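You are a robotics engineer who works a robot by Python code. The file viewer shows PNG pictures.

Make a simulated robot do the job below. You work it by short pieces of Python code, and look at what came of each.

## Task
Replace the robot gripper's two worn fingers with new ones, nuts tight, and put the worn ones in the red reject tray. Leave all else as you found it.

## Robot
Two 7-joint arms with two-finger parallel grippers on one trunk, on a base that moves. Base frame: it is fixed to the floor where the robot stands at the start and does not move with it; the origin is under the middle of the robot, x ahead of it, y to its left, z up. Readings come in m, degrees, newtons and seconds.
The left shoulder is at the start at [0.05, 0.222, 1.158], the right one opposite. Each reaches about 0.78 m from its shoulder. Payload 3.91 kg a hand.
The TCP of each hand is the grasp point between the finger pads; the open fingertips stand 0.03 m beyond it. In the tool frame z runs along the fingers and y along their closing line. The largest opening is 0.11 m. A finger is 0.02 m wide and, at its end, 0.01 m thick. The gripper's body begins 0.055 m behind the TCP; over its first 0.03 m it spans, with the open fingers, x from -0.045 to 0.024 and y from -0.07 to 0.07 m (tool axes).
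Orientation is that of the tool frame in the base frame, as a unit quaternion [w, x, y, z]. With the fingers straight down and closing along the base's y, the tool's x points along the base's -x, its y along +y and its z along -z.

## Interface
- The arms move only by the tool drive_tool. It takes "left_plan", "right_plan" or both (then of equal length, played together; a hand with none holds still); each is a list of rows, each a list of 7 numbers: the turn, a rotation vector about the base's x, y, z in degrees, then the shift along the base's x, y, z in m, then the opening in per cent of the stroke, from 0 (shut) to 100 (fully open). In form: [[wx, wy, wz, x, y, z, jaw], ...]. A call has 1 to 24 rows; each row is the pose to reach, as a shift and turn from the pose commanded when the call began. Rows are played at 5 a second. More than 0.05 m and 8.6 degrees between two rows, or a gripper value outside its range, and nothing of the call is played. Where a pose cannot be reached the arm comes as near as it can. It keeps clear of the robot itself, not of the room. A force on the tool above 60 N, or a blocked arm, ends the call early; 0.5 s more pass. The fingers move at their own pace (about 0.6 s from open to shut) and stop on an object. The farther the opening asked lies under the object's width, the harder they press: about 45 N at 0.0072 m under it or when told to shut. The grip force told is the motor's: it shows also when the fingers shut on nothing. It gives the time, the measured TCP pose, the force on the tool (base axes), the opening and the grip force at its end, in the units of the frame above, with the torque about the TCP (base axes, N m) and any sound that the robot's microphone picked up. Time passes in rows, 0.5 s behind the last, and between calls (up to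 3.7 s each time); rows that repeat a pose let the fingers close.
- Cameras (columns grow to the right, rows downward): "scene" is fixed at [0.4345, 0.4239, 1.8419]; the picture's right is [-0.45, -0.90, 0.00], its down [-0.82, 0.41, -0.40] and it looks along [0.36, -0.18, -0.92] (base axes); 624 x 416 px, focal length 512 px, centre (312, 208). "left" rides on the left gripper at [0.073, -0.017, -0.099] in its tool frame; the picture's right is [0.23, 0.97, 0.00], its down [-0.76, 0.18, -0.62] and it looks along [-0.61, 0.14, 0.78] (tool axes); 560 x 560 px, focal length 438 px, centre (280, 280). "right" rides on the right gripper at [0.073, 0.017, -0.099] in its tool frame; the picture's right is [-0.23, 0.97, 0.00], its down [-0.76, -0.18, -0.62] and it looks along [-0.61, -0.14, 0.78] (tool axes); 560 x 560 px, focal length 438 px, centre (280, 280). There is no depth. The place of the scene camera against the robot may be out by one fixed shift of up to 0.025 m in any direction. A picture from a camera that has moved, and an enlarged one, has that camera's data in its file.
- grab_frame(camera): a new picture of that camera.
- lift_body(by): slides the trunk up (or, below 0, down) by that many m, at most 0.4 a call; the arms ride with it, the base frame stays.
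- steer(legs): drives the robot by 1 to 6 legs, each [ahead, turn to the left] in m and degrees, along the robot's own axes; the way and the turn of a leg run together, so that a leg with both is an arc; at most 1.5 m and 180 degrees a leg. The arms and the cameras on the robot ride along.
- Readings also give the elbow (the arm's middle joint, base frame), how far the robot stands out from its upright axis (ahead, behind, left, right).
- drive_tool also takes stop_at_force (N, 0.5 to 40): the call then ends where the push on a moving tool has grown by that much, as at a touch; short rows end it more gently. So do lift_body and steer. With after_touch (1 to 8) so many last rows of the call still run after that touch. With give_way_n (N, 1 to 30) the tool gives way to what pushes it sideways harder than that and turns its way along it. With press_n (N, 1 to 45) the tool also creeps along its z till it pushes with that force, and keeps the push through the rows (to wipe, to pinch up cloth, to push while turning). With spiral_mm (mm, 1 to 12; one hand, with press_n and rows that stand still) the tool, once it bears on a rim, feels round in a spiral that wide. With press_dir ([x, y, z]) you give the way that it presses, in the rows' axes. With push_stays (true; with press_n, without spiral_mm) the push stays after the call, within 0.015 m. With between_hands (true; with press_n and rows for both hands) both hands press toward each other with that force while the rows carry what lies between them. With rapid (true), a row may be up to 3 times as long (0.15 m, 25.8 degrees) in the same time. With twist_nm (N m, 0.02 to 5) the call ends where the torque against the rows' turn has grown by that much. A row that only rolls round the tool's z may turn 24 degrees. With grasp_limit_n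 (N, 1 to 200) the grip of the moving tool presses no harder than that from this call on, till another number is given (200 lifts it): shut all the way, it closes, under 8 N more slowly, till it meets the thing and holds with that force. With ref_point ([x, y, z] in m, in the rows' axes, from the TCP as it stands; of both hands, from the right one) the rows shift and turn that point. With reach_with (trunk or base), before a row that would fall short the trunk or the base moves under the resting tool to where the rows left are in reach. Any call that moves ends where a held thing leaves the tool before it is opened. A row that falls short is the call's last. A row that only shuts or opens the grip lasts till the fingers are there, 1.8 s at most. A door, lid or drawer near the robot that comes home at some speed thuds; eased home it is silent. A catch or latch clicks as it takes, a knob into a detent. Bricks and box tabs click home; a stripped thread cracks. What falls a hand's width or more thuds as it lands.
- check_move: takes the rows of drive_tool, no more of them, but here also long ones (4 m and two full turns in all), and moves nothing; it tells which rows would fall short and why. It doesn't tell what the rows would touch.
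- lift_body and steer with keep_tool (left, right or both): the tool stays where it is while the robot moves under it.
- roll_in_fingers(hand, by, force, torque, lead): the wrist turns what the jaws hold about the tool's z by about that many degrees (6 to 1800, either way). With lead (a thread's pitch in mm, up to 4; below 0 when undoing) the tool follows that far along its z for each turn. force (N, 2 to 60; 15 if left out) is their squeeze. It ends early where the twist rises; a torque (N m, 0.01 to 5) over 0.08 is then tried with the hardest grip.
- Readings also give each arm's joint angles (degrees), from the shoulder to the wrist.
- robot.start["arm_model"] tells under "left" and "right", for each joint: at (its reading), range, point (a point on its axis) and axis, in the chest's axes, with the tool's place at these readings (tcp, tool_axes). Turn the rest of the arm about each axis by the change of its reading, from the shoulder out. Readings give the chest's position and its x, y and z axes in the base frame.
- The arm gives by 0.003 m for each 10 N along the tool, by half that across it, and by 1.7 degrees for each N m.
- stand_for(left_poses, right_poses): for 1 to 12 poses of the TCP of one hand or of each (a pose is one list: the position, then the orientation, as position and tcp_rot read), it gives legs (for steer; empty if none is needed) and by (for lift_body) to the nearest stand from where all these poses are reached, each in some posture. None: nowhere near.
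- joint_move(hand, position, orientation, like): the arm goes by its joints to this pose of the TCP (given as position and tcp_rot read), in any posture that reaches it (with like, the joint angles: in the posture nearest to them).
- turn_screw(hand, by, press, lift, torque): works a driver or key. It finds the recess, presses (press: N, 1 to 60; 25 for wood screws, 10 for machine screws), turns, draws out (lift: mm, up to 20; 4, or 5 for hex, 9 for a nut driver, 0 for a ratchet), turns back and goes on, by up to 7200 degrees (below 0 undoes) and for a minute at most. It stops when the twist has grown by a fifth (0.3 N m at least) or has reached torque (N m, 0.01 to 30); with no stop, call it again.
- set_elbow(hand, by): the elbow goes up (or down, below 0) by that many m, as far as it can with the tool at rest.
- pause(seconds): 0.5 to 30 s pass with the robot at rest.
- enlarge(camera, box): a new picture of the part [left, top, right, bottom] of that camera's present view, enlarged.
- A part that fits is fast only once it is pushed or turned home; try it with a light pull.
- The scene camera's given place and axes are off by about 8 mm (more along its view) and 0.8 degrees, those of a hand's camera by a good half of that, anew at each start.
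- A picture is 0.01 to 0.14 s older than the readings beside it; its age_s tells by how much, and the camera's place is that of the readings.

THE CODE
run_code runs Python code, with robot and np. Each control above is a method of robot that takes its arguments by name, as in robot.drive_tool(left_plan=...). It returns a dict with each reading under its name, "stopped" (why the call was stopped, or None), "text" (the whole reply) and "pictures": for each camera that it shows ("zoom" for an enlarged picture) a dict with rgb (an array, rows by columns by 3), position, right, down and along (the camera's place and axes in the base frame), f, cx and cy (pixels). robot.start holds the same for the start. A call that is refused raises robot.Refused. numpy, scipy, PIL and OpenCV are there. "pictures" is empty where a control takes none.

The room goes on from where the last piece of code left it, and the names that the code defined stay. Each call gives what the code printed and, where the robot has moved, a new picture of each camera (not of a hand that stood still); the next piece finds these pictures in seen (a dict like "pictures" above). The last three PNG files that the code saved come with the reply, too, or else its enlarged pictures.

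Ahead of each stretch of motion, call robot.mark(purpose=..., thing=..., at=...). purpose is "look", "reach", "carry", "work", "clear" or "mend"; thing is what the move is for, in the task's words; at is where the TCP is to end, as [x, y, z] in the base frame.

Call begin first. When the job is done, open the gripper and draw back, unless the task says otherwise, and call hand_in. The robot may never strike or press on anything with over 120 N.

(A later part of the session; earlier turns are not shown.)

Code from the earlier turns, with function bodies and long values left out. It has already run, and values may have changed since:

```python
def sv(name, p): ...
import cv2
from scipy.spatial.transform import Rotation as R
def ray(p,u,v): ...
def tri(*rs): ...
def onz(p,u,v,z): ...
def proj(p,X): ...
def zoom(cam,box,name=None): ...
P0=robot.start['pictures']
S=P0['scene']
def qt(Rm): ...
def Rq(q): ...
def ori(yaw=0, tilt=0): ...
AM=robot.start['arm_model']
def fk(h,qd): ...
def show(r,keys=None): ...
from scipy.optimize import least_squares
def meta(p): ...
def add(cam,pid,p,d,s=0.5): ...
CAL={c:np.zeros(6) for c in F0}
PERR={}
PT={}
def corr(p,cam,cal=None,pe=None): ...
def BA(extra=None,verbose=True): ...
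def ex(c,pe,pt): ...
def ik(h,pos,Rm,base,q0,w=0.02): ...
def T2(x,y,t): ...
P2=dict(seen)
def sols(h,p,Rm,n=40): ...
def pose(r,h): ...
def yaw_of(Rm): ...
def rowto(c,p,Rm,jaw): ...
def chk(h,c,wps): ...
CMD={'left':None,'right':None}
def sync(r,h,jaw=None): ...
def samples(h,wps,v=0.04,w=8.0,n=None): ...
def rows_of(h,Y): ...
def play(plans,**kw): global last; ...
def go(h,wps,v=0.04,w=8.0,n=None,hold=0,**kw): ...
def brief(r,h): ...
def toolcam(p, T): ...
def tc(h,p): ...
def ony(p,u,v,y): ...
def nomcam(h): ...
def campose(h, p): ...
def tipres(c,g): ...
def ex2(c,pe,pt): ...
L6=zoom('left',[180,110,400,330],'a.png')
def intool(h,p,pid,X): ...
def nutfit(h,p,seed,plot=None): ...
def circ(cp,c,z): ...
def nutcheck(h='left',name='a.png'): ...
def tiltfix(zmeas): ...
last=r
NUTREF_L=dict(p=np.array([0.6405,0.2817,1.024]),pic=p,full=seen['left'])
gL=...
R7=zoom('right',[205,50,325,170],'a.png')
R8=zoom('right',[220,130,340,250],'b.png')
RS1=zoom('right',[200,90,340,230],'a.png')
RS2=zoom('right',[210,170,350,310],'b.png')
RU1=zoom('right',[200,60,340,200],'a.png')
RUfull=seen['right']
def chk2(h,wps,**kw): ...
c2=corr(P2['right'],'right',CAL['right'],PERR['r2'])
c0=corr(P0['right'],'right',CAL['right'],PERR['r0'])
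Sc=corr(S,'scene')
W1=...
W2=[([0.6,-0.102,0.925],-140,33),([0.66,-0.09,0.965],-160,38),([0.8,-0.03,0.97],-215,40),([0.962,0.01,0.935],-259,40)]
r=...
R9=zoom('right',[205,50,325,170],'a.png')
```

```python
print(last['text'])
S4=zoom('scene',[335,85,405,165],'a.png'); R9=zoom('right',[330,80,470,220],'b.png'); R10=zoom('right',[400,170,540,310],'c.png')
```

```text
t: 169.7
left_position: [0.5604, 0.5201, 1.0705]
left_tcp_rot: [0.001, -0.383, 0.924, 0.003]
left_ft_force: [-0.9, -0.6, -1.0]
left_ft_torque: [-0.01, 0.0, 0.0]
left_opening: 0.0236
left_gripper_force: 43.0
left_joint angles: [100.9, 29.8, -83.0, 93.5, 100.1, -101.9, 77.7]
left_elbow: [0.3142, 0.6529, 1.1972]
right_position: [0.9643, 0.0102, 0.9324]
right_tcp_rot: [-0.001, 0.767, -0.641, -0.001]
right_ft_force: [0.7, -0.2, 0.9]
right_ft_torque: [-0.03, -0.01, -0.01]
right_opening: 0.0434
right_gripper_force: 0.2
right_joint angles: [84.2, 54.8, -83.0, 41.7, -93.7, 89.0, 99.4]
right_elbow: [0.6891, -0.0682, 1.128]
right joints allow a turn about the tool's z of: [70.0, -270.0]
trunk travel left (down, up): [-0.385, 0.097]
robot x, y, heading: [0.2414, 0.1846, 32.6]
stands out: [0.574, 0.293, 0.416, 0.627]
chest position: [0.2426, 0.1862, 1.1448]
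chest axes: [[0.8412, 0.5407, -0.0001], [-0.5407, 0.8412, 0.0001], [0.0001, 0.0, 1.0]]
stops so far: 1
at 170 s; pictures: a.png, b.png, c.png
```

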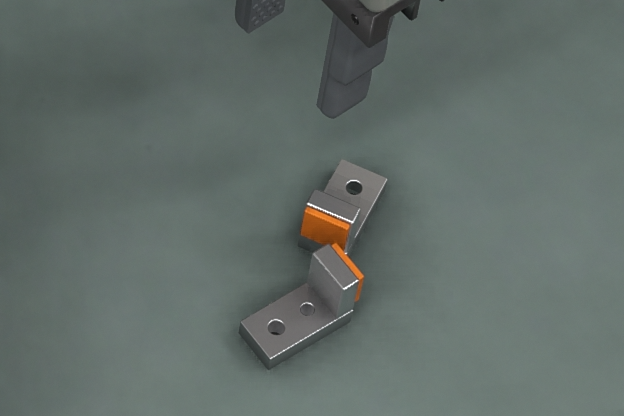

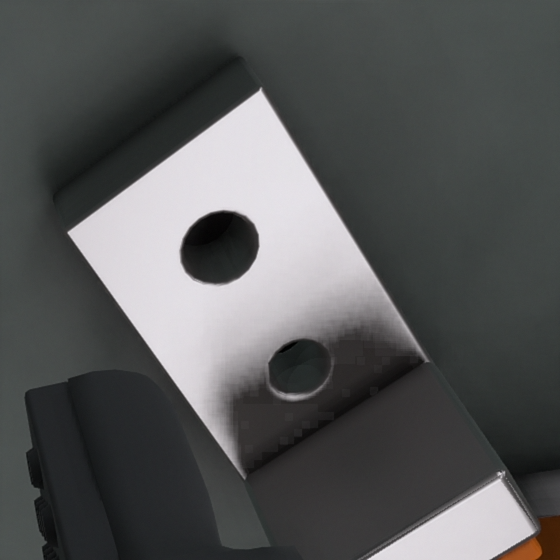

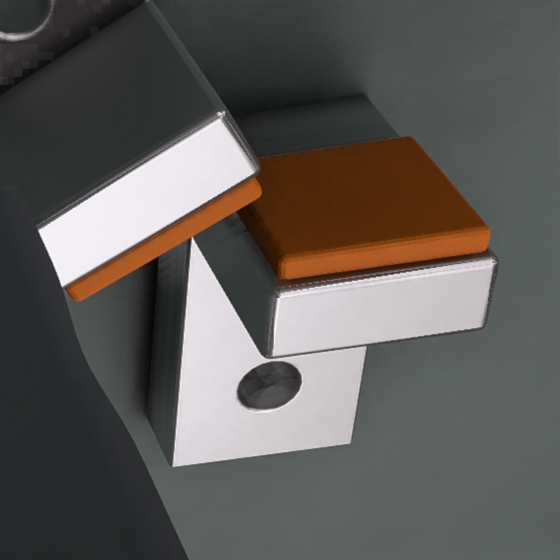

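```python
add('right','r7',R9,dict(g2s=(220,247),g2d=(300,369),g2h1=(68,232),g2h2=(261,88)))
add('right','r7',R10,dict(f1s=(270,385),f1hf=(173,466),f1hn=(351,443),f1ubf=(270,357),f1ubn=(486,326),f1ufn=(497,258),g2ub2=(221,113),g2uf2=(258,171),g2ub1=(39,228),g2uf1=(62,288)))
add('scene','s',S4,dict(g2s=(354,187),g2h1=(342,160),g2h2=(388,180),g2ub2=(360,209),g2ub1=(314,191),g2uf2=(354,222),g2uf1=(307,204)))
def ex3(c,pe,pt):
    z=np.array([pt[k][2] for k in('g2s','g2h1','g2h2','f1s')]); z2=np.array([pt[k][2] for k in('g2ub1','g2ub2','g2uf1','g2uf2','f1ubn')])
    return ex2(c,pe,pt)+list((z-z.mean())/0.0003)+list((z2-z.mean()-0.024)/0.0004)
BA(ex3); print(PERR['r7'])
for k in('g2s','g2h1','g2h2','g2ub1','g2ub2','g2uf1','g2uf2','f1s','f1ufn','f1ubn','f1ubf','f1hn','f1hf'): print(k,PT[k],intool('right',R9,'r7',PT[k]))
zp=intool('right',R9,'r7',PT['g2s'])[2]; ct=corr(tc('right',R9),'right')
X={n:onz(ct,*uv,zp) for n,uv in dict(s=(220,247),d=(300,369),h1=(68,232),h2=(261,88),b1=(246,479),b2=(429,361)).items()}; print(X)
for a,b in(('d','s'),('b1','h1'),('b2','h2')): d=X[b]-X[a]; print(np.degrees(np.arctan2(d[1],d[0])),np.linalg.norm(d))
print(np.linalg.norm(X['h1']-X['h2']))
```

```text
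cost 67.39314774336874 n 196
{'scene': array([ 0.0067,  0.0133,  0.0055, -0.0006,  0.0036,  0.0086]), 'left': array([ 0.0031,  0.0004,  0.0069, -0.0025,  0.0062, -0.0061]), 'right': array([ 0.0018, -0.0002,  0.0029,  0.0031,  0.0047,  0.0066])}
big r2 wLubn [ 2.0288 -0.0346]
big r2 wLuff [-2.174  -0.9484]
big l4 wLufn [-2.373  -0.4187]
big l5 wLubn [ 2.8446 -0.9457]
[ 0.0001  0.0004 -0.0005 -0.001  -0.0004 -0.0006]
g2s [0.9203 0.0035 0.8605] [-0.001   0.045   0.0714]
g2h1 [0.9352 0.0011 0.8605] [0.0039 0.0307 0.0714]
g2h2 [ 0.9178 -0.0115  0.8605] [0.0132 0.05   0.0714]
g2ub1 [0.9132 0.0282 0.8844] [-0.0267  0.0476  0.0476]
g2ub2 [0.8981 0.0168 0.8845] [-0.0181  0.0645  0.0475]
g2uf1 [0.9101 0.0352 0.8845] [-0.0341  0.0495  0.0475]
g2uf2 [0.8935 0.023  0.8846] [-0.025   0.068   0.0474]
f1s [0.8751 0.0671 0.8606] [-0.0716  0.0784  0.0715]
f1ufn [0.8681 0.0344 0.8844] [-0.0407  0.091   0.0476]
f1ubn [0.8671 0.0424 0.8846] [-0.0487  0.0906  0.0474]
f1ubf [0.8877 0.0452 0.8842] [-0.0478  0.0698  0.0478]
f1hn [0.8633 0.0767 0.8606] [-0.0831  0.0883  0.0715]
f1hf [0.8845 0.0791 0.8605] [-0.0818  0.0671  0.0716]
{'s': array([-0.001 ,  0.045 ,  0.0714]), 'd': array([-0.0158,  0.0519,  0.0714]), 'h1': array([0.0039, 0.0307, 0.0714]), 'h2': array([0.0133, 0.05  , 0.0714]), 'b1': array([-0.0272,  0.0456,  0.0714]), 'b2': array([-0.018 ,  0.0648,  0.0714])}
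-25.054412976206617 0.016307840883393626
-25.513504620719175 0.03447553772615293
-25.407083481495796 0.03457887750109548
0.0214035162347221
at 170 s; pictures: none, as the robot has not moved
```

```python
robot.mark(purpose='reach',thing='new finger (far one)',at=[0.908,0.0213,0.8856])
r=go('right',[([0.908,0.0213,0.929],-234.5,33)],v=0.02,w=6); brief(r,'right')
P8=dict(seen); R11=zoom('right',[205,50,325,170],'a.png'); R12=zoom('right',[220,130,340,250],'b.png'); print(campose('right',R11))
```

```text
right t 171.4 p [0.9095 0.0202 0.9293] yaw 125.38 z [ 0.0027  0.0009 -1.    ] F [0.9, -0.9, 0.3] T [0.01, -0.02, -0.01] open 0.0366 0.1 q [81.7, 67.4, -82.6, 69.4, -93.0, 88.3, 89.1] chest [0.2425, 0.1862, 1.1448] stop None
    right joints allow a turn about the tool's z of: [80.0, -260.0]
    stops so far: 1
(array([0.909 , 0.0215, 0.9285]), array([[ 0.5799, -0.8147,  0.0046],
       [-0.8147, -0.5799,  0.0012],
       [ 0.0017, -0.0044, -1.    ]]))
at 171 s; pictures: scene, right, a.png, b.png
```

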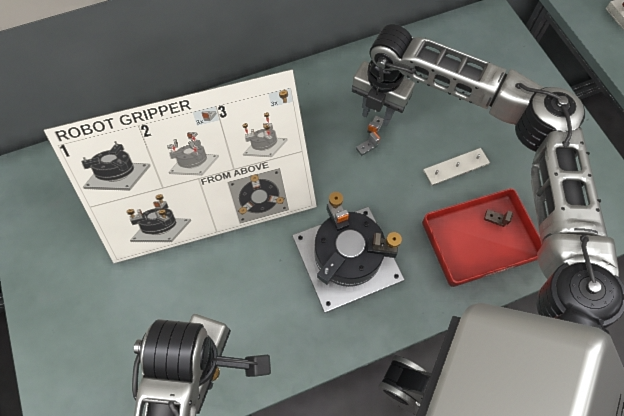

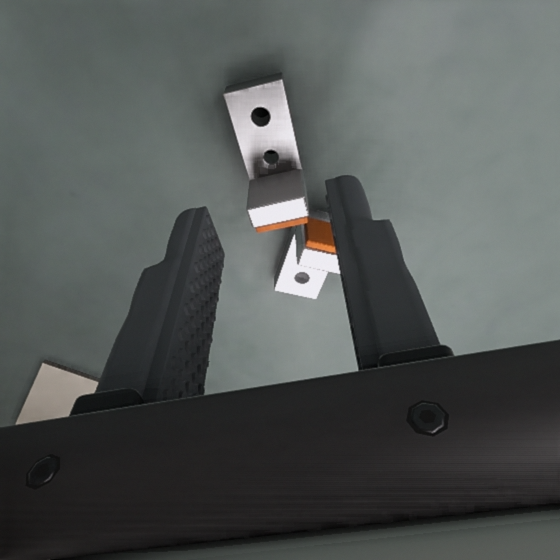

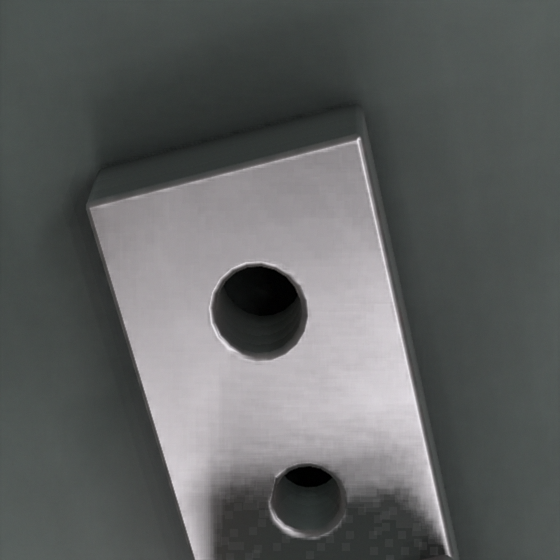

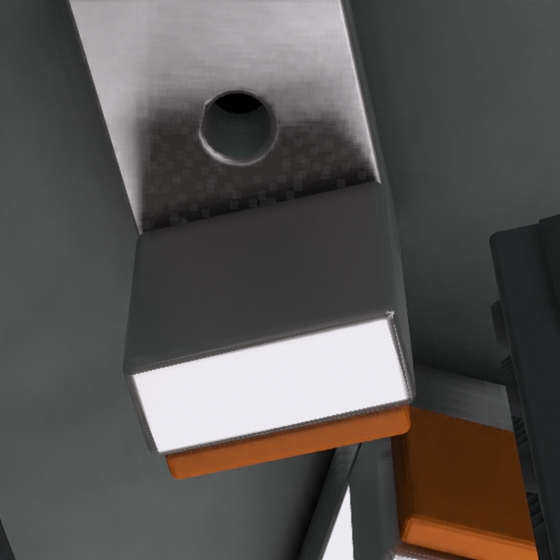

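```python
FM=dict(s=(0,0,0),d=(-0.0163,0,0),hl=(0.0107,-0.0108,0),hr=(0.0107,0.0108,0),bl=(-0.0236,-0.011,0),br=(-0.0236,0.011,0),ubl=(-0.0238,-0.0107,-0.0237),ubr=(-0.0238,0.0107,-0.0237),ufl=(-0.0319,-0.0107,-0.0237),ufr=(-0.0319,0.0107,-0.0237))
def ffit(views,h='right',tilt=False,x0=(0.0215,0,0.05)):
    def f(x):
        Rm=R.from_rotvec([x[4],x[5],x[3]]).as_matrix(); r=[]
        for p,d in views:
            ct=corr(tc(h,p),h)
            for k,uv in d.items(): r+=list((proj(ct,x[:3]+Rm@FM[k])-uv)*438.1/p['f'])
        return np.r_[r,x[4:]*(1 if tilt else 1e4)]
    s=least_squares(f,np.r_[x0,0,0,0]); print('stud hole mm',s.x[:3]*1000,'yaw,roll,pitch',np.degrees(s.x[3:]),'rms',np.sqrt(np.mean(s.fun[:-2]**2)).round(2)); return s.x
a=ffit([(R7,dict(hr=(353,111),hl=(83,183),d=(301,475),s=(251,284))),(R8,dict(ubr=(385,280),ubl=(122,338),ufr=(407,369),ufl=(146,423),bl=(133,208),br=(377,150)))])
b=ffit([(R11,dict(hr=(360,138),hl=(89,207),d=(308,501),s=(259,311))),(R12,dict(ubr=(392,313),ubl=(127,370),ufr=(413,401),ufl=(156,454),bl=(140,235),br=(381,182)))])
ref=ffit([(RS1,dict(hr=(324,102),hl=(22,179),d=(266,477),s=(211,283))),(RS2,dict(ubl=(106,440),ufl=(135,528),bl=(120,267)))])
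```

```text
stud hole mm [21.63   -0.0051 72.0752] yaw,roll,pitch [-0.1393 -0.     -0.    ] rms 0.24
stud hole mm [20.2498  0.2891 69.3032] yaw,roll,pitch [ 0.0584 -0.     -0.    ] rms 0.31
stud hole mm [22.0864 -0.2398 24.8832] yaw,roll,pitch [-0.1713  0.     -0.    ] rms 0.51
at 171 s; pictures: none, as the robot has not moved
```

```python
g=[0.907,0.0223,0.8848]
robot.mark(purpose='reach',thing='new finger (far one)',at=g)
Y=samples('right',[([g[0],g[1],0.91],-234.5,31),(g,-234.5,30)],v=0.012); Y=np.vstack([Y,np.r_[g,-234.5,0]])
r=play({'right':Y}); brief(r,'right')
A1=zoom('right',[200,90,340,230],'a.png'); A2=zoom('right',[210,170,350,310],'b.png')
```

```text
right t 173.3 p [0.9083 0.0198 0.8851] yaw 125.38 z [ 0.0027  0.0009 -1.    ] F [-0.8, -0.2, 0.1] T [-0.01, -0.01, 0.01] open 0.0211 44.8 q [76.4, 66.3, -83.6, 67.9, -92.9, 82.1, 88.9] chest [0.2425, 0.1862, 1.1448] stop None
    right joints allow a turn about the tool's z of: [80.0, -260.0]
    stops so far: 1
at 173 s; pictures: scene, right, a.png, b.png
```

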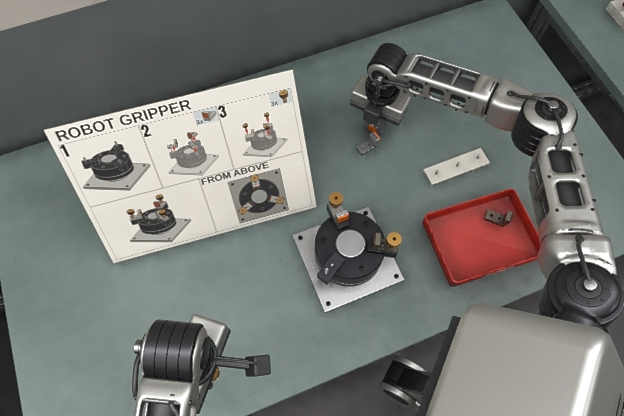

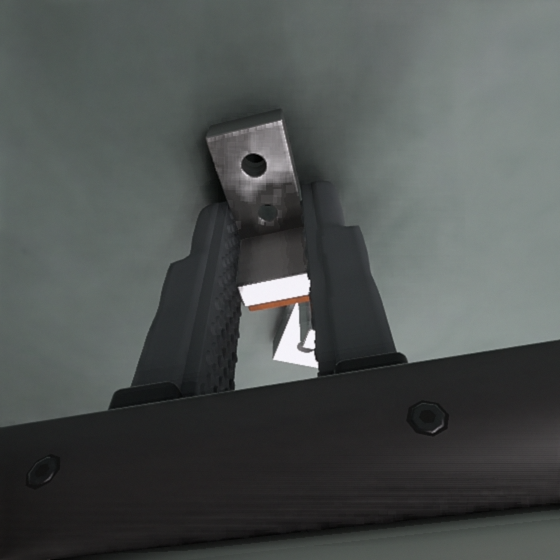

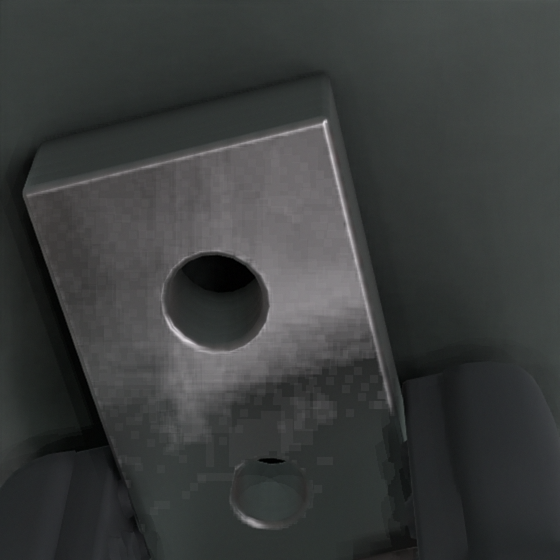

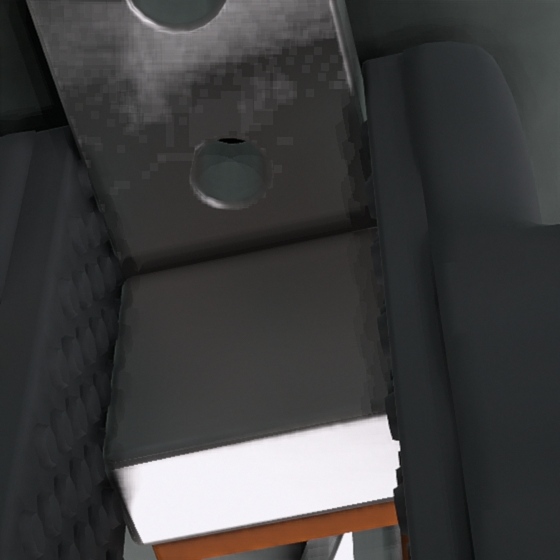

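```python
a=ffit([(A1,dict(hr=(326,121),hl=(25,195),d=(270,494),s=(215,301))),(A2,dict(ubl=(107,467),ufl=(139,546),bl=(124,279)))])
robot.mark(purpose='carry',thing='new finger (far one)',at=[gL[0],gL[1],0.983])
r=go('right',[([0.907,0.0223,0.925],-232,0),([0.86,0.04,1.01],-200,0),([0.76,0.12,1.06],-135,0),([0.67,0.24,1.06],-75,0),([gL[0],gL[1],1.04],-65,0)],v=0.03,w=8); brief(r,'right')
if not r['stopped']:
    B0=zoom('right',[200,40,340,180],'c.png')
    r=go('right',[([gL[0],gL[1],1.008],-65,0)],v=0.01); brief(r,'right')
    B1=zoom('right',[200,60,340,200],'a.png'); B2=zoom('right',[210,170,350,310],'b.png'); print(campose('right',B1),campose('right',RU1))
```

```text
stud hole mm [21.3501 -0.1415 23.407 ] yaw,roll,pitch [-0.1966 -0.      0.    ] rms 0.26
right t 178.5 p [0.6519 0.2616 1.0388] yaw -65.19 z [ 0.0006 -0.0028 -1.    ] F [-0.4, 1.0, 0.0] T [-0.01, 0.01, 0.02] open 0.0211 44.9 q [95.8, 44.6, -79.5, 114.0, -80.1, 101.7, -11.3] chest [0.242, 0.1868, 1.1428] stop None
    right joints allow a turn about the tool's z of: [180.0, -160.0]
    stops so far: 1
right t 179.8 p [0.651  0.2612 1.007 ] yaw -64.84 z [ 0.  0. -1.] F [-0.2, -0.1, -0.5] T [0.0, -0.02, 0.02] open 0.0211 44.9 q [92.1, 45.5, -81.4, 115.7, -84.2, 98.6, -11.7] chest [0.2421, 0.1869, 1.1427] stop None
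    right joints allow a turn about the tool's z of: [180.0, -160.0]
    stops so far: 1
(array([0.6519, 0.2618, 1.0069]), array([[-0.4264,  0.9045,  0.0001],
       [ 0.9045,  0.4264, -0.0028],
       [-0.0026, -0.0011, -1.    ]])) (array([0.6527, 0.2616, 1.0095]), array([[-0.4175,  0.9087, -0.0047],
       [ 0.9087,  0.4175, -0.0039],
       [-0.0016, -0.0059, -1.    ]]))
at 180 s; pictures: scene, right, c.png, a.png, b.png
```

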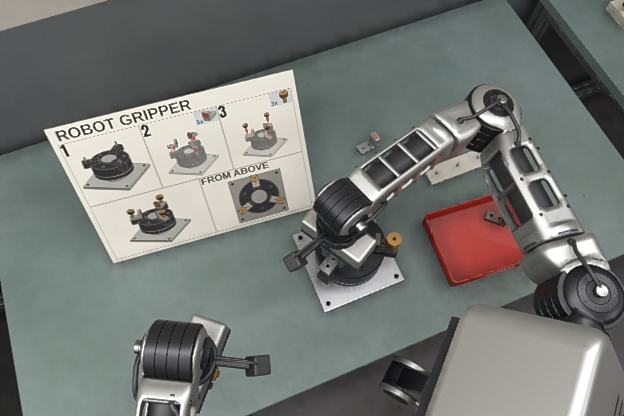

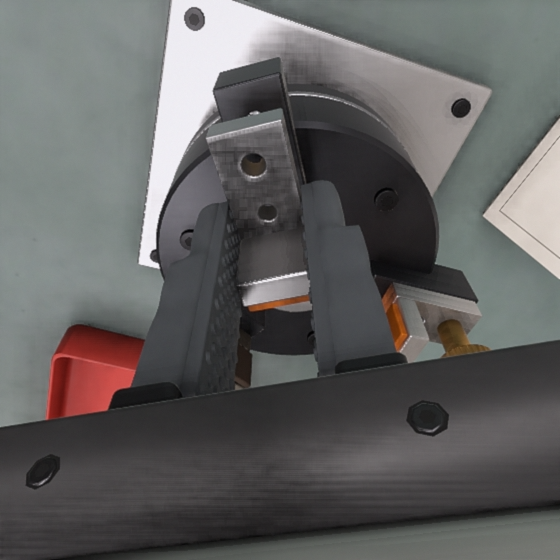

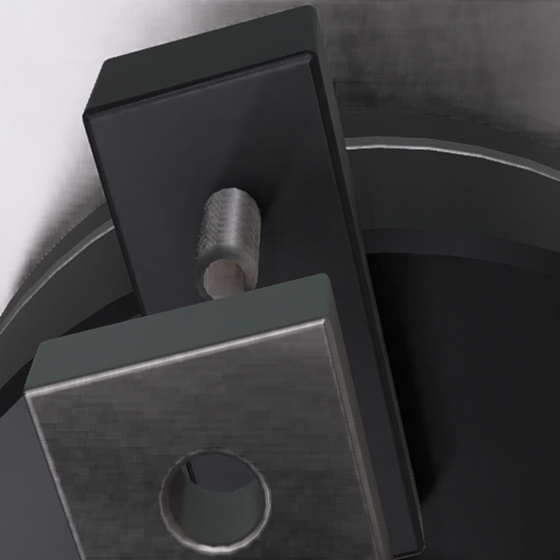

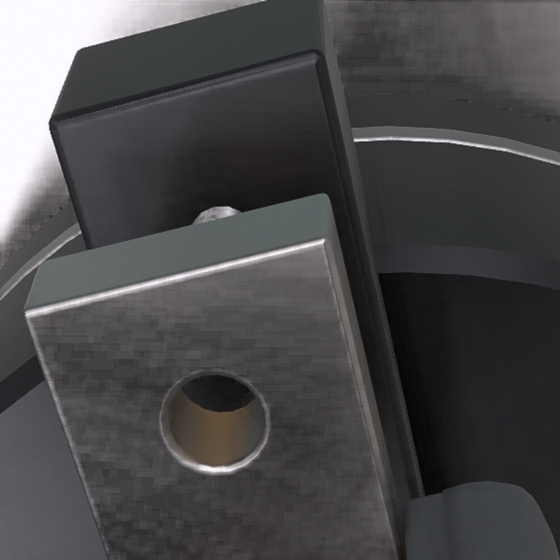

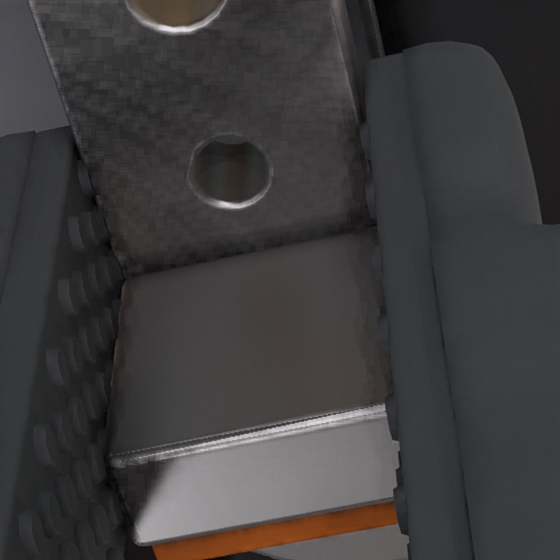

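```python
def match(a,b,uv,hw=9,sr=8,up=4):
    A=cv2.resize(cv2.cvtColor(a,cv2.COLOR_RGB2GRAY),None,fx=up,fy=up,interpolation=cv2.INTER_CUBIC); B=cv2.resize(cv2.cvtColor(b,cv2.COLOR_RGB2GRAY),None,fx=up,fy=up,interpolation=cv2.INTER_CUBIC)
    pad=30*up; A=cv2.copyMakeBorder(A,pad,pad,pad,pad,cv2.BORDER_REPLICATE); B=cv2.copyMakeBorder(B,pad,pad,pad,pad,cv2.BORDER_REPLICATE)
    u,v=int(uv[0]*up)+pad,int(uv[1]*up)+pad; h=hw*up; s=sr*up
    m=cv2.matchTemplate(B[v-h-s:v+h+s,u-h-s:u+h+s],A[v-h:v+h,u-h:u+h],cv2.TM_CCOEFF_NORMED); _,mx,_,l=cv2.minMaxLoc(m)
    i,j=l; dx=dy=0
    if 0<i<2*s and 0<j<2*s:
        dx=0.5*(m[j,i-1]-m[j,i+1])/(m[j,i-1]-2*m[j,i]+m[j,i+1]); dy=0.5*(m[j-1,i]-m[j+1,i])/(m[j-1,i]-2*m[j,i]+m[j+1,i])
    return np.array([i+dx-s,j+dy-s])/up,mx
def relpose(h,pa,pb,pts):
    # pts: list of (uv in a, world z); returns motion of scene points in tool frame from a to b
    cw=corr(pa,h); ct=corr(tc(h,pa),h); X=[];U=[]
    for uv,z in pts:
        d,mx=match(pa['rgb'],pb['rgb'],uv); print(uv,d.round(2),round(mx,2))
        if mx>0.8: X.append(intool(h,pa,None,onz(cw,*uv,z))); U.append(np.array(uv)+d)
    def f(x): 
        Rm=R.from_rotvec(x[3:]).as_matrix(); return np.r_[np.concatenate([proj(ct,Rm@a+x[:3])-u for a,u in zip(X,U)])/0.25,x[:3]/0.003,x[3:]/0.008]
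    s=least_squares(f,np.zeros(6),x_scale=0.001); print('rms px',np.sqrt(np.mean(s.fun[:-6]**2))*0.25); return s.x
Bfull=seen['right']
x=relpose('right',RUfull,Bfull,[((195,19),0.862),((461,106),0.862),((492,88),0.859),((141,263),0.859),((386,197),0.938),((212.5,90),0.950),((279,73),0.950),((484,214),0.853),((466,300),0.958),((75,325),0.884),((436,262),0.94)])
print(x[:3]*1000,np.degrees(x[3:]))
sb=np.array([0.0221,-0.0002,0.0249+0.025-0.010]); print('stud top now (if ref was concentric)',(R.from_rotvec(x[3:]).apply(sb)+x[:3])*1000)
a=ffit([(B1,dict(hr=(326,240),hl=(25,314),s=(215,421))),(B2,dict(d=(230,171),ubl=(108,462),ufl=(139,546),bl=(124,279)))])
a=ffit([(RU1,dict(hr=(325,222),hl=(23,298),s=(212,406))),(RS2,dict(d=(227,157),ubl=(106,440),ufl=(135,528),bl=(120,267)))])
```

```text
(195, 19) [ 7.25 -8.  ] 0.88
(461, 106) [ 0. -8.] 0.48
(492, 88) [-2. -8.] 0.88
(141, 263) [ 5. -8.] 0.77
(386, 197) [-8. -8.] 0.28
(212.5, 90) [ 1. -8.] 0.67
(279, 73) [-8. -8.] 0.45
(484, 214) [3.01 3.86] 0.59
(466, 300) [-8.  8.] 0.63
(75, 325) [ 0.52 -1.74] 0.93
(436, 262) [8.   5.75] 0.73
rms px 0.1679148463083143
[3.4118 7.6238 5.168 ] [ 2.3044 -0.8754  0.4364]
stud top now (if ref was concentric) [24.9068  5.9789 45.364 ]
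stud hole mm [21.319  -0.1601 23.6872] yaw,roll,pitch [-0.2289  0.     -0.    ] rms 0.22
stud hole mm [22.0405 -0.1871 24.8935] yaw,roll,pitch [-0.0548  0.     -0.    ] rms 0.49
at 180 s; pictures: none, as the robot has not moved
```

```python
import os; fs=sorted(os.listdir('.')); print(fs[-60:])
```

```text
['.link', '.mark', '.new', '.shown', 'a.png', 'b.png', 'c.png', 'now.json', 'pics', 'printed.txt']
at 180 s; pictures: none, as the robot has not moved
```

```python
cu=corr(tc('right',RU1),'right'); cb=corr(tc('right',B1),'right')
zc=0.0249+0.008+0.025
U=[];X=[]
for uv,z in(((52,120),zc),((314,52),zc),((81,50),zc+0.016)):
    d,mx=match(RU1['rgb'],B1['rgb'],uv,hw=16,sr=10,up=1); print(uv,d.round(2),round(mx,2)); X.append(onz(cu,*uv,z)); U.append(np.array(uv)+d)
print(np.array(X)*1000)
for dz in(0,-0.001,-0.002,-0.003): print(dz,[((onz(cb,*u,a[2]+dz)-a)*1000).round(2) for a,u in zip(X,U)])
# the stud as seen from 32 mm higher
c0=corr(tc('right',B0),'right'); print('carrier',onz(c0,84,117,0.088)*1000,onz(c0,316,50,0.088)*1000,'stud top',onz(c0,226,279,0.070)*1000)
```

```text
(52, 120) [0.18 2.  ] 1.0
(314, 52) [4.48 2.75] 0.97
(81, 50) [-0.88  0.93] 1.0
[[ 35.9701 -11.6441  57.9   ]
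 [ 36.0275  10.8805  57.9   ]
 [ 37.4346 -10.2886  73.9   ]]
0 [array([-0.15, -0.04,  0.  ]), array([-0.29,  0.31,  0.  ]), array([-0.06, -0.1 ,  0.  ])]
-0.001 [array([ 0.07,  0.16, -1.  ]), array([-0.06,  0.35, -1.  ]), array([ 0.14,  0.07, -1.  ])]
-0.002 [array([ 0.3 ,  0.35, -2.  ]), array([ 0.17,  0.4 , -2.  ]), array([ 0.34,  0.24, -2.  ])]
-0.003 [array([ 0.53,  0.55, -3.  ]), array([ 0.4 ,  0.45, -3.  ]), array([ 0.54,  0.41, -3.  ])]
carrier [ 35.7095 -12.0132  88.    ] [36.2174 11.2796 88.    ] stud top [22.8839 -0.5721 70.    ]
at 180 s; pictures: none, as the robot has not moved
```

```python
pL=gL+np.array([-0.00035,0.00095])
r=go('right',[([pL[0],pL[1],1.005],-65,0),([pL[0],pL[1],0.981],-65,0)],v=0.003,stop_at_force=7); brief(r,'right')
C1=zoom('right',[200,90,340,230],'a.png'); C2=zoom('right',[210,170,350,310],'b.png'); print(campose('right',C1))
```

```text
right t 182.4 p [0.6504 0.262  0.982 ] yaw -64.84 z [ 0.0017 -0.0011 -1.    ] F [0.0, 0.1, 4.6] T [0.07, 0.08, 0.01] open 0.0211 44.7 q [89.2, 45.7, -83.0, 116.3, -87.6, 96.0, -11.7] chest [0.2418, 0.1867, 1.1428] stop None
    right joints allow a turn about the tool's z of: [180.0, -160.0]
    stops so far: 1
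(array([0.6508, 0.2625, 0.9825]), array([[-0.4255,  0.905 , -0.0009],
       [ 0.905 ,  0.4255, -0.0014],
       [-0.0009, -0.0014, -1.    ]]))
at 182 s; pictures: scene, right, a.png, b.png
```

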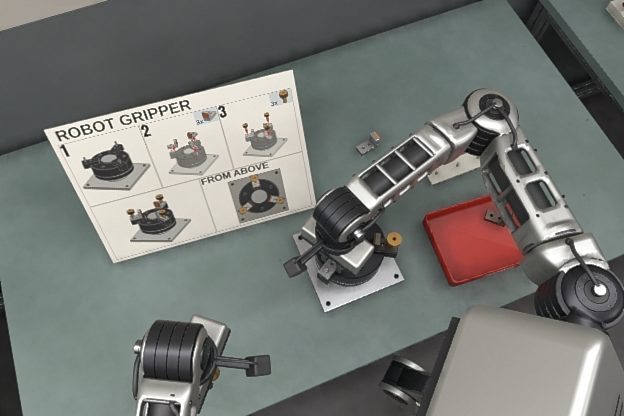

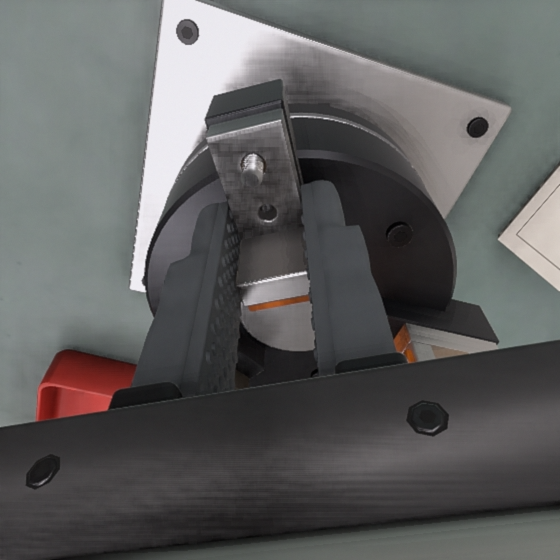

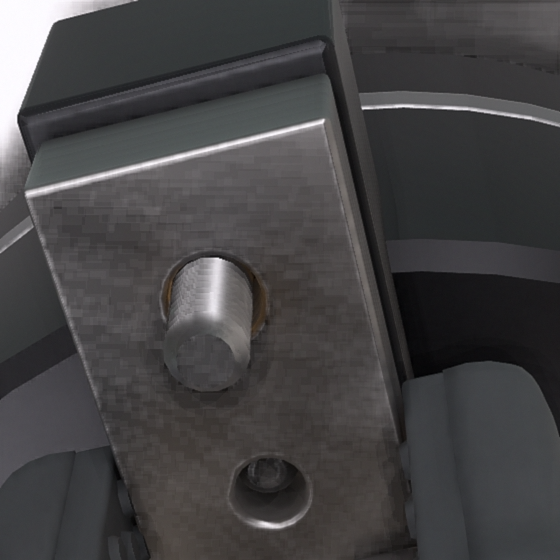

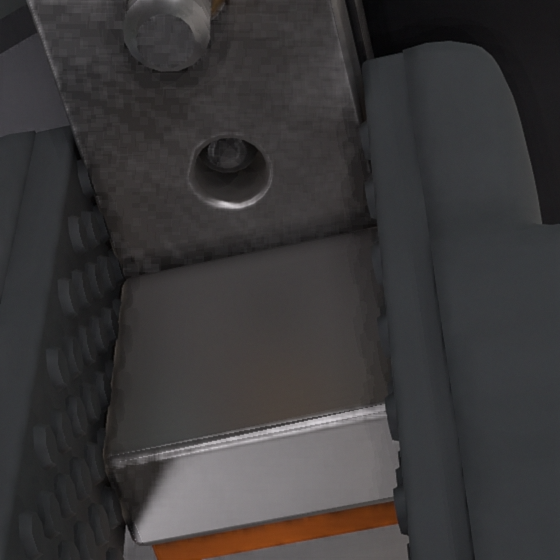

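```python
robot.mark(purpose='clear',thing='new finger (left)',at=[0.78,0.05,1.06])
r=play({'right':np.array([[pL[0],pL[1],0.9815,-65,33]])})
r=go('right',[([pL[0],pL[1],1.035],-65,36),([0.67,0.22,1.06],-52,40),([0.78,0.05,1.06],10,40)],v=0.035); brief(r,'right')
n=NUTREF_L['p']
robot.mark(purpose='carry',thing='nut of the left finger',at=[n[0],n[1],1.022])
r=go('left',[([0.632,0.31,1.065],45,0),([n[0],n[1],1.045],45,0),([n[0],n[1],1.034],45,0)],v=0.03); brief(r,'left'); print(r['left_elbow'])
p=nutcheck(); D1=zoom('left',[190,60,350,220],'b.png')
```

```text
right t 186.4 p [0.7794 0.0495 1.0601] yaw 9.87 z [-0.0043  0.0036 -1.    ] F [-0.1, -0.3, 0.1] T [-0.03, -0.01, 0.04] open 0.0447 0.0 q [89.6, 78.4, -68.9, 103.9, -84.6, 110.1, -130.7] chest [0.242, 0.1868, 1.1427] stop None
    right joints allow a turn about the tool's z of: [300.0, -40.0]
    stops so far: 1
left t 189.1 p [0.6399 0.28   1.0342] yaw 45.18 z [-0.0005  0.0063 -1.    ] F [-0.2, 0.1, -0.1] T [0.0, -0.05, -0.02] open 0.0235 43.1 q [99.2, -11.3, -85.5, 71.5, 97.5, -95.7, 96.0] chest [0.242, 0.1875, 1.1457] stop None
    left joints allow a turn about the tool's z of: [260.0, -80.0]
    stops so far: 1
[0.4444, 0.4894, 1.1914]
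cam pose [0.6396 0.2802 1.0327] [ 0.0019  0.007  -1.    ]
nut top in tool (mm): z 27.61 xy [ 2.139 -0.568] | at z=22: [ 5.2178 -1.1347 11.9367]
at 189 s; pictures: scene, right, left, a.png, b.png
```

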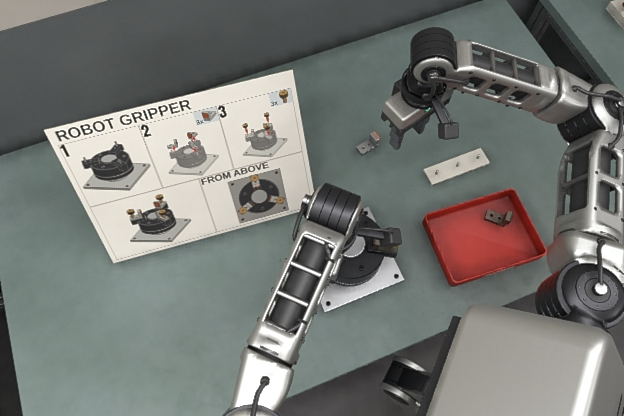

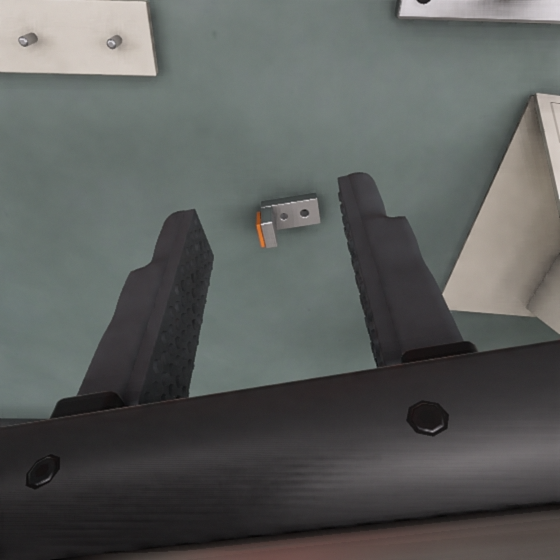

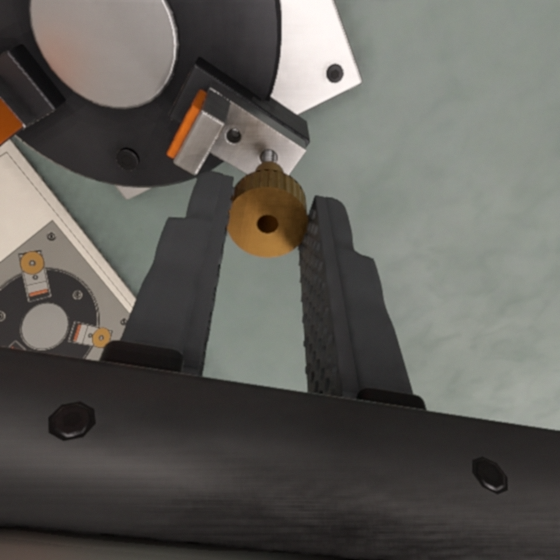

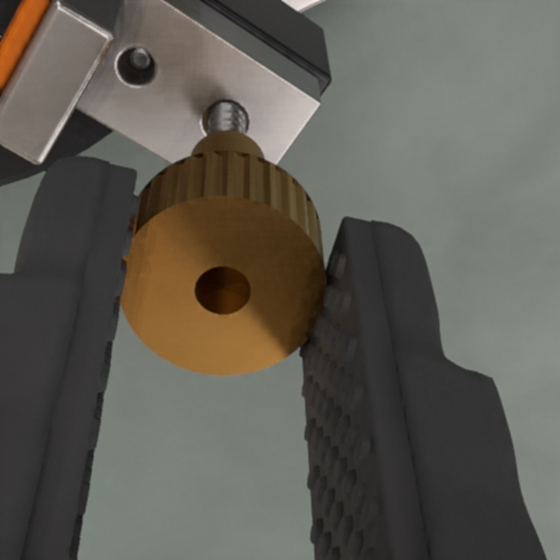

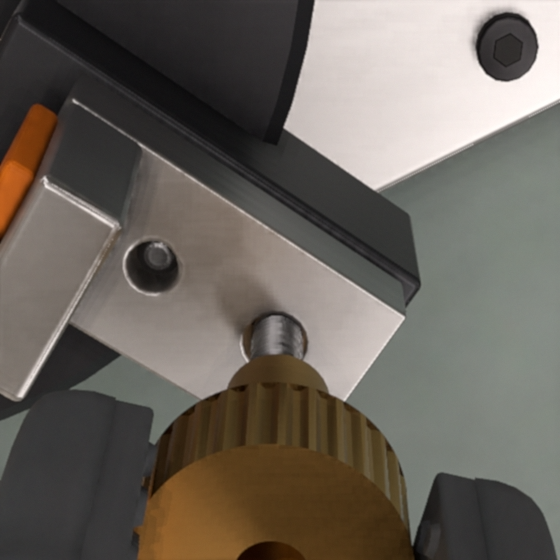

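```python
def ffit(views,h='right',tilt=False,x0=(0.0215,0,0.05),yaw0=0):
    def f(x):
        Rm=R.from_rotvec([x[4],x[5],0]).as_matrix()@R.from_rotvec([0,0,x[3]]).as_matrix(); r=[]
        for p,d in views:
            ct=corr(tc(h,p),h)
            for k,uv in d.items(): r+=list((proj(ct,x[:3]+Rm@FM[k])-uv)*438.1/p['f'])
        return np.r_[r,x[4:]*(1 if tilt else 1e4)]
    s=least_squares(f,np.r_[x0,np.radians(yaw0),0,0]); print('stud hole mm',s.x[:3]*1000,'yaw,roll,pitch',np.degrees(s.x[3:]),'rms',np.sqrt(np.mean(s.fun[:-2]**2)).round(2)); return s.x
v=[(D1,dict(d=(153,266),s=(274,343),hl=(405,317),bl=(141,147),ubl=(120,226),ufl=(45,180),ubr=(20,398)))]
a=ffit(v,'left',x0=(0,0,0.075),yaw0=110); a=ffit(v,'left',True,x0=(0,0,0.075),yaw0=110)
ct=corr(tc('left',D1),'left')
for z in(0.073,0.074,0.075,0.076): print(z,onz(ct,274,343,z)*1000, onz(ct,507,48,z+0.0965)*1000)
for z in(0.055,0.056): print('shank edge',z,onz(ct,277,353,z)*1000,onz(ct,228,392,z)*1000,onz(ct,327,392,z)*1000)
```

```text
stud hole mm [-2.8188 -0.1123 77.5305] yaw,roll,pitch [109.4247   0.       0.    ] rms 0.4
stud hole mm [-2.5783 -0.2067 77.0927] yaw,roll,pitch [109.6938   0.2845   0.4138] rms 0.36
0.073 [-0.9444 -0.5436 73.    ] [ 15.4137  31.9733 169.5   ]
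0.074 [-1.3648 -0.4691 74.    ] [ 15.2094  32.144  170.5   ]
0.075 [-1.7853 -0.3946 75.    ] [ 15.0051  32.3147 171.5   ]
0.076 [-2.2057 -0.3201 76.    ] [ 14.8008  32.4853 172.5   ]
shank edge 0.055 [ 5.6528 -1.3521 55.    ] [ 0.3004 -5.3548 55.    ] [ 2.7223  4.6349 55.    ]
shank edge 0.056 [ 5.2258 -1.274  56.    ] [-0.1626 -5.3036 56.    ] [ 2.2756  4.7532 56.    ]
at 189 s; pictures: none, as the robot has not moved
```

```python
P9=dict(seen)
add('left','l7',D1,dict(holeNL=(507,48),studLhole=(277,341),dowL=(154,266)))
add('left','l7',P9['left'],dict(cornNL=(361.5,82),screwFL=(127,158),cornFL=(127,199),cen=(103.5,33)),0.8)
def ex4(c,pe,pt): return ex3(c,pe,pt)+list((pt['studLhole'][:2]-pt['nutL'][:2])/0.0003)+[(pt['studLhole'][2]-pt['dowL'][2])/0.0002]
BA(ex4); print(PERR['l7'])
for k in('nutL','studLhole','dowL'): print(k,PT[k],intool('left',D1,'l7',PT[k])*1000)
print(intool('left',D1,'l7',PT['studLhole']+[0,0,0.01])*1000, intool('left',L6,'l4',PT['studLhole'])*1000)
```

```text
cost 74.97020804097357 n 204
{'scene': array([ 0.0071,  0.0135,  0.0056, -0.0003,  0.0033,  0.0085]), 'left': array([ 0.003 ,  0.0004,  0.007 , -0.0023,  0.0067, -0.006 ]), 'right': array([ 0.0018, -0.0003,  0.003 ,  0.0028,  0.0052,  0.0067])}
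big r2 wLubn [ 2.0163 -0.097 ]
big r2 wLuff [-2.2141 -1.0426]
big l4 wLufn [-2.3305 -0.3782]
big l5 wLubn [ 2.8966 -0.9507]
[ 0.0007  0.0009 -0.0004  0.0005  0.0008  0.0013]
nutL [0.6413 0.282  0.9926] [-1.1703 -0.4199 39.6859]
studLhole [0.6411 0.2822 0.9588] [-0.9938 -0.3071 73.5679]
dowL [0.648  0.2677 0.9588] [  4.5205 -15.4244  73.4067]
[-1.0557 -0.2628 63.5682] [ 0.6223  0.3319 55.5319]
at 189 s; pictures: none, as the robot has not moved
```

```python
w=tiltfix([0.0007,0.0055,-1])
rows=[[w[0],w[1],0,0.0011,0.0012,-0.002,0]]+[[w[0],w[1],0,0.0011,0.0012,-z,0] for z in(0.005,0.0075,0.010,0.012,0.014,0.0155,0.017)]
r=robot.drive_tool(left_plan=rows,stop_at_force=5); last=r; brief(r,'left')
p=nutcheck()
```

```text
left t 191.2 p [0.6426 0.2812 1.0191] yaw 45.03 z [-0.0049  0.0066 -1.    ] F [-2.7, 1.3, -0.1] T [0.0, 0.11, -0.05] open 0.0235 43.0 q [97.6, -11.3, -86.5, 71.6, 96.5, -94.7, 95.8] chest [0.2417, 0.1876, 1.1457] stop stopped in row 8 (left hand): the force on the tool changed by as much as was asked; the commanded pose now lies on the row's line, as far along as the tool got
    left joints allow a turn about the tool's z of: [260.0, -80.0]
    stops so far: 1
    stopped in row 8 (left hand): the force on the tool changed by as much as was asked; the commanded pose now lies on the row's line, as far along as the tool got
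cam pose [0.6411 0.2818 1.0182] [-0.0041  0.0083 -1.    ]
nut top in tool (mm): z -4.25 xy [17.9976 -6.953 ] | at z=22: [ 2.9952 -5.1474 16.1556]
at 191 s; pictures: scene, left, a.png
```

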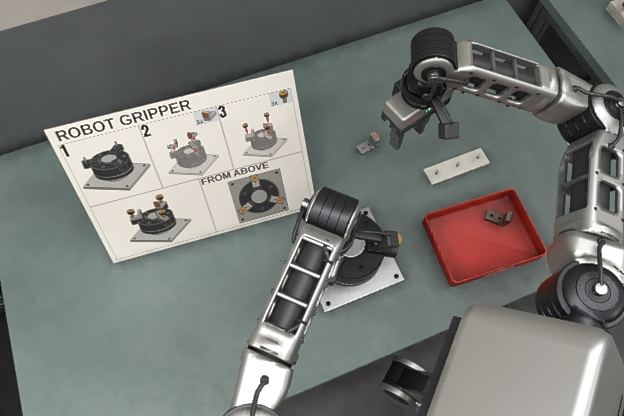

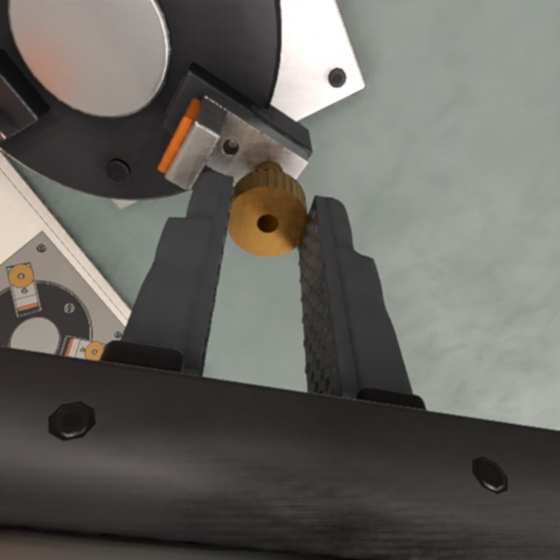

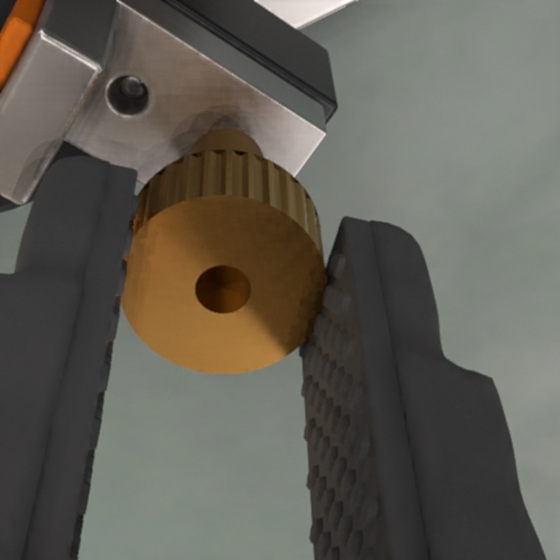

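```python
E0=p
a=ffit([(E0,dict(d=(127,95),hl=(327,133),bl=(117,2),ubl=(99,70),ufl=(42,34),ubr=(22,202)))],'left',x0=(0,0,0.06),yaw0=110)
robot.mark(purpose='work',thing='nut of the left finger',at=[0.641,0.282,1.015])
r=robot.roll_in_fingers(hand='left',by=720,force=15,lead=1.0); last=r; brief(r,'left'); print(r['left_elbow'])
p=nutcheck(); D2=zoom('left',[150,60,390,300],'b.png')
```

```text
stud hole mm [-1.4617 -0.287  62.6192] yaw,roll,pitch [109.1239   0.       0.0001] rms 0.79
left t 228.4 p [0.6424 0.2818 1.0171] yaw -135.18 z [-0.0082 -0.0012 -1.    ] F [0.7, -0.3, -0.9] T [0.02, 0.04, -0.01] open 0.0379 0.1 q [82.3, -14.3, -68.4, 71.7, 75.1, -109.9, -85.9] chest [0.242, 0.1875, 1.1457] stop None
    stops so far: 1
    fingers rolled: 720.0
    strokes: 5
[0.4503, 0.4772, 1.1142]
cam pose [0.642  0.2838 1.0167] [-0.0094 -0.0009 -1.    ]
nut top in tool (mm): z 24.47 xy [-2.3837  0.838 ] | at z=22: [-0.8889  0.5515 12.236 ]
at 228 s; pictures: scene, left, a.png, b.png
```

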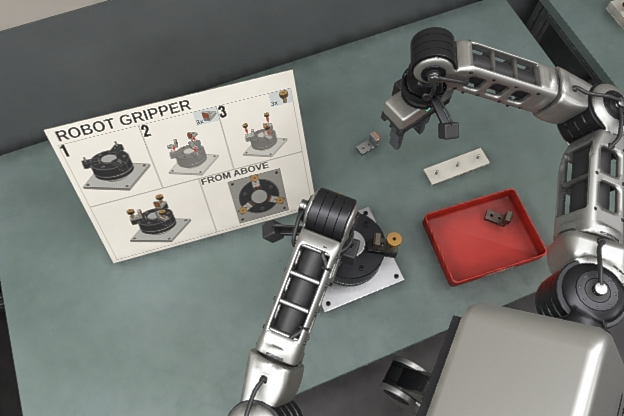

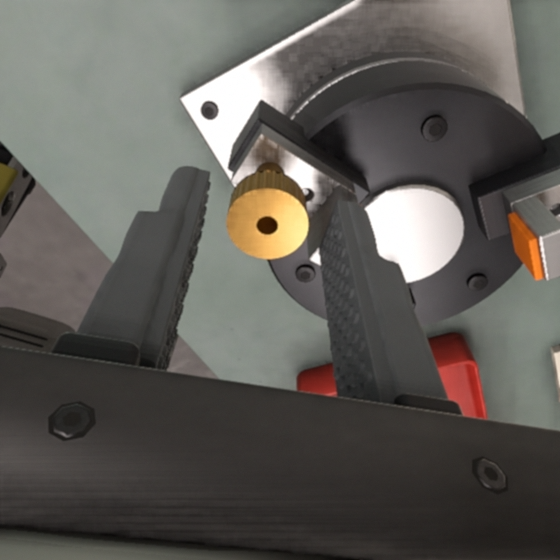

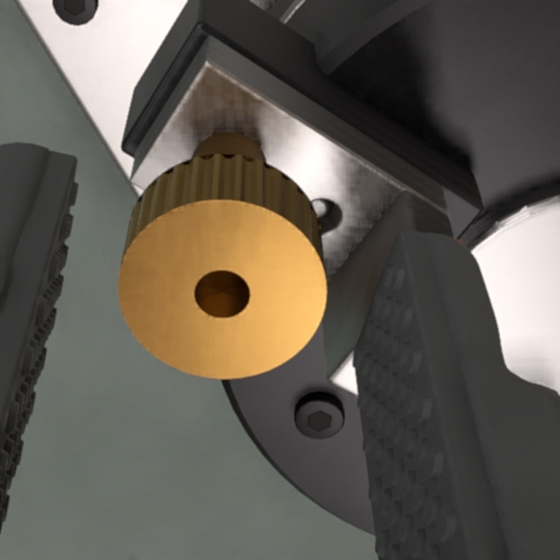

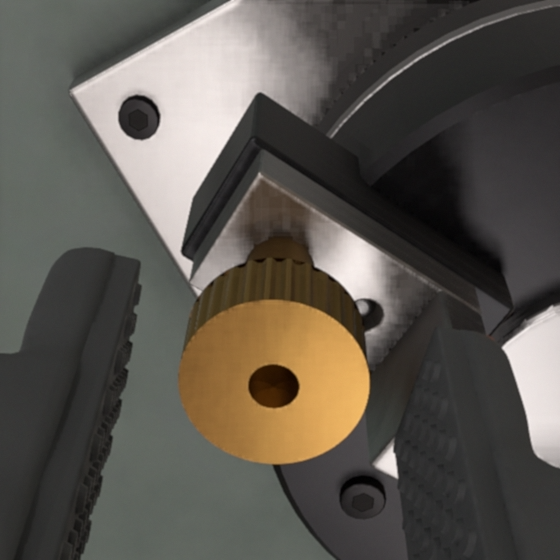

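```python
P10=dict(seen)
def pnp(h,views,verbose=True):
    def f(x):
        r=[]
        for p,d in views:
            cw=corr(p,h,CAL[h],x)
            for k,uv in d.items(): r+=list((proj(cw,PT[k] if isinstance(k,str) else k)-uv)*438.1/p['f']/0.5)
        return np.r_[r,x/[.001,.001,.001,.003,.003,.003]]
    s=least_squares(f,np.zeros(6),x_scale=0.001)
    if verbose: print('pose err',s.x*1000,'res',s.fun[:-6].round(1))
    return s.x
def onaxis(cw,uv,xy):
    o,d=ray(cw,*uv); t=((np.array(xy)-o[:2])@d[:2])/(d[:2]@d[:2]); X=o+d*t; return X[2],(X[:2]-xy)*1000
pe=pnp('left',[(D2,dict(holeNL=(139,118),cornNL=(71,92),screwN=(363,498),dowL=(366,315))),(P10['left'],dict(screwFL=(434,128),screwFR=(477,282),cen=(411,233)))])
cw=corr(p,'left',CAL['left'],pe); print(onaxis(cw,(222,294),PT['nutL'][:2]),PT['nutL'])
PERR['tmp']=pe; print('upright top in tool',intool('left',p,'tmp',PT['wLubf'])*1000,'plate',intool('left',p,'tmp',PT['studLhole'])*1000)
```

```text
pose err [-1.0959 -0.7134 -0.2085 -2.241  -3.978  -3.494 ] res [ 1.  -0.5  0.3 -0.1  2.5 -0.4 -0.3 -0.2  2.9 -0.7  2.6 -1.5 -9.   3.6]
(np.float64(0.9949857823217443), array([-0.7172,  0.5021])) [0.6413 0.282  0.9926]
upright top in tool [ 1.8542 26.7397 34.3499] plate [-0.1366  0.7161 57.7333]
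at 228 s; pictures: none, as the robot has not moved
```

```python
r=robot.set_elbow(hand='left',by=0.1); last=r; brief(r,'left')
r=robot.roll_in_fingers(hand='left',by=1260,force=15,torque=0.7,lead=1.0); last=r; brief(r,'left'); print(r['left_elbow'])
p=nutcheck(); D3=zoom('left',[150,60,390,300],'b.png')
```

```text
left t 229.7 p [0.6428 0.2813 1.0169] yaw -135.23 z [-0.0089  0.0007 -1.    ] F [0.7, 0.2, -0.5] T [0.01, 0.01, -0.01] open 0.0379 0.0 q [102.2, -11.1, -93.0, 71.7, 103.4, -89.0, -85.6] chest [0.2419, 0.1873, 1.1496] stop None
    stops so far: 1
left t 301.4 p [0.6413 0.2815 1.0154] yaw -136.67 z [-0.0145 -0.0015 -0.9999] F [0.5, -0.3, -0.7] T [0.02, 0.0, 0.0] open 0.0373 0.1 q [78.6, -15.6, -65.1, 71.5, 69.9, -112.8, -88.5] chest [0.2407, 0.1879, 1.1499] stop it turns too hard, or the strokes slip, at about 0.39 N m
    stops so far: 1
    fingers rolled: 860.0
    strokes: 8
    stopped: it turns too hard, or the strokes slip, at about 0.39 N m
[0.4508, 0.4666, 1.1037]
cam pose [0.6409 0.2816 1.015 ] [-0.014  -0.0011 -0.9999]
nut top in tool (mm): z 25.01 xy [-1.6037  0.7259] | at z=22: [ 0.1879  0.3816 12.1802]
at 301 s; pictures: scene, a.png, b.png
```

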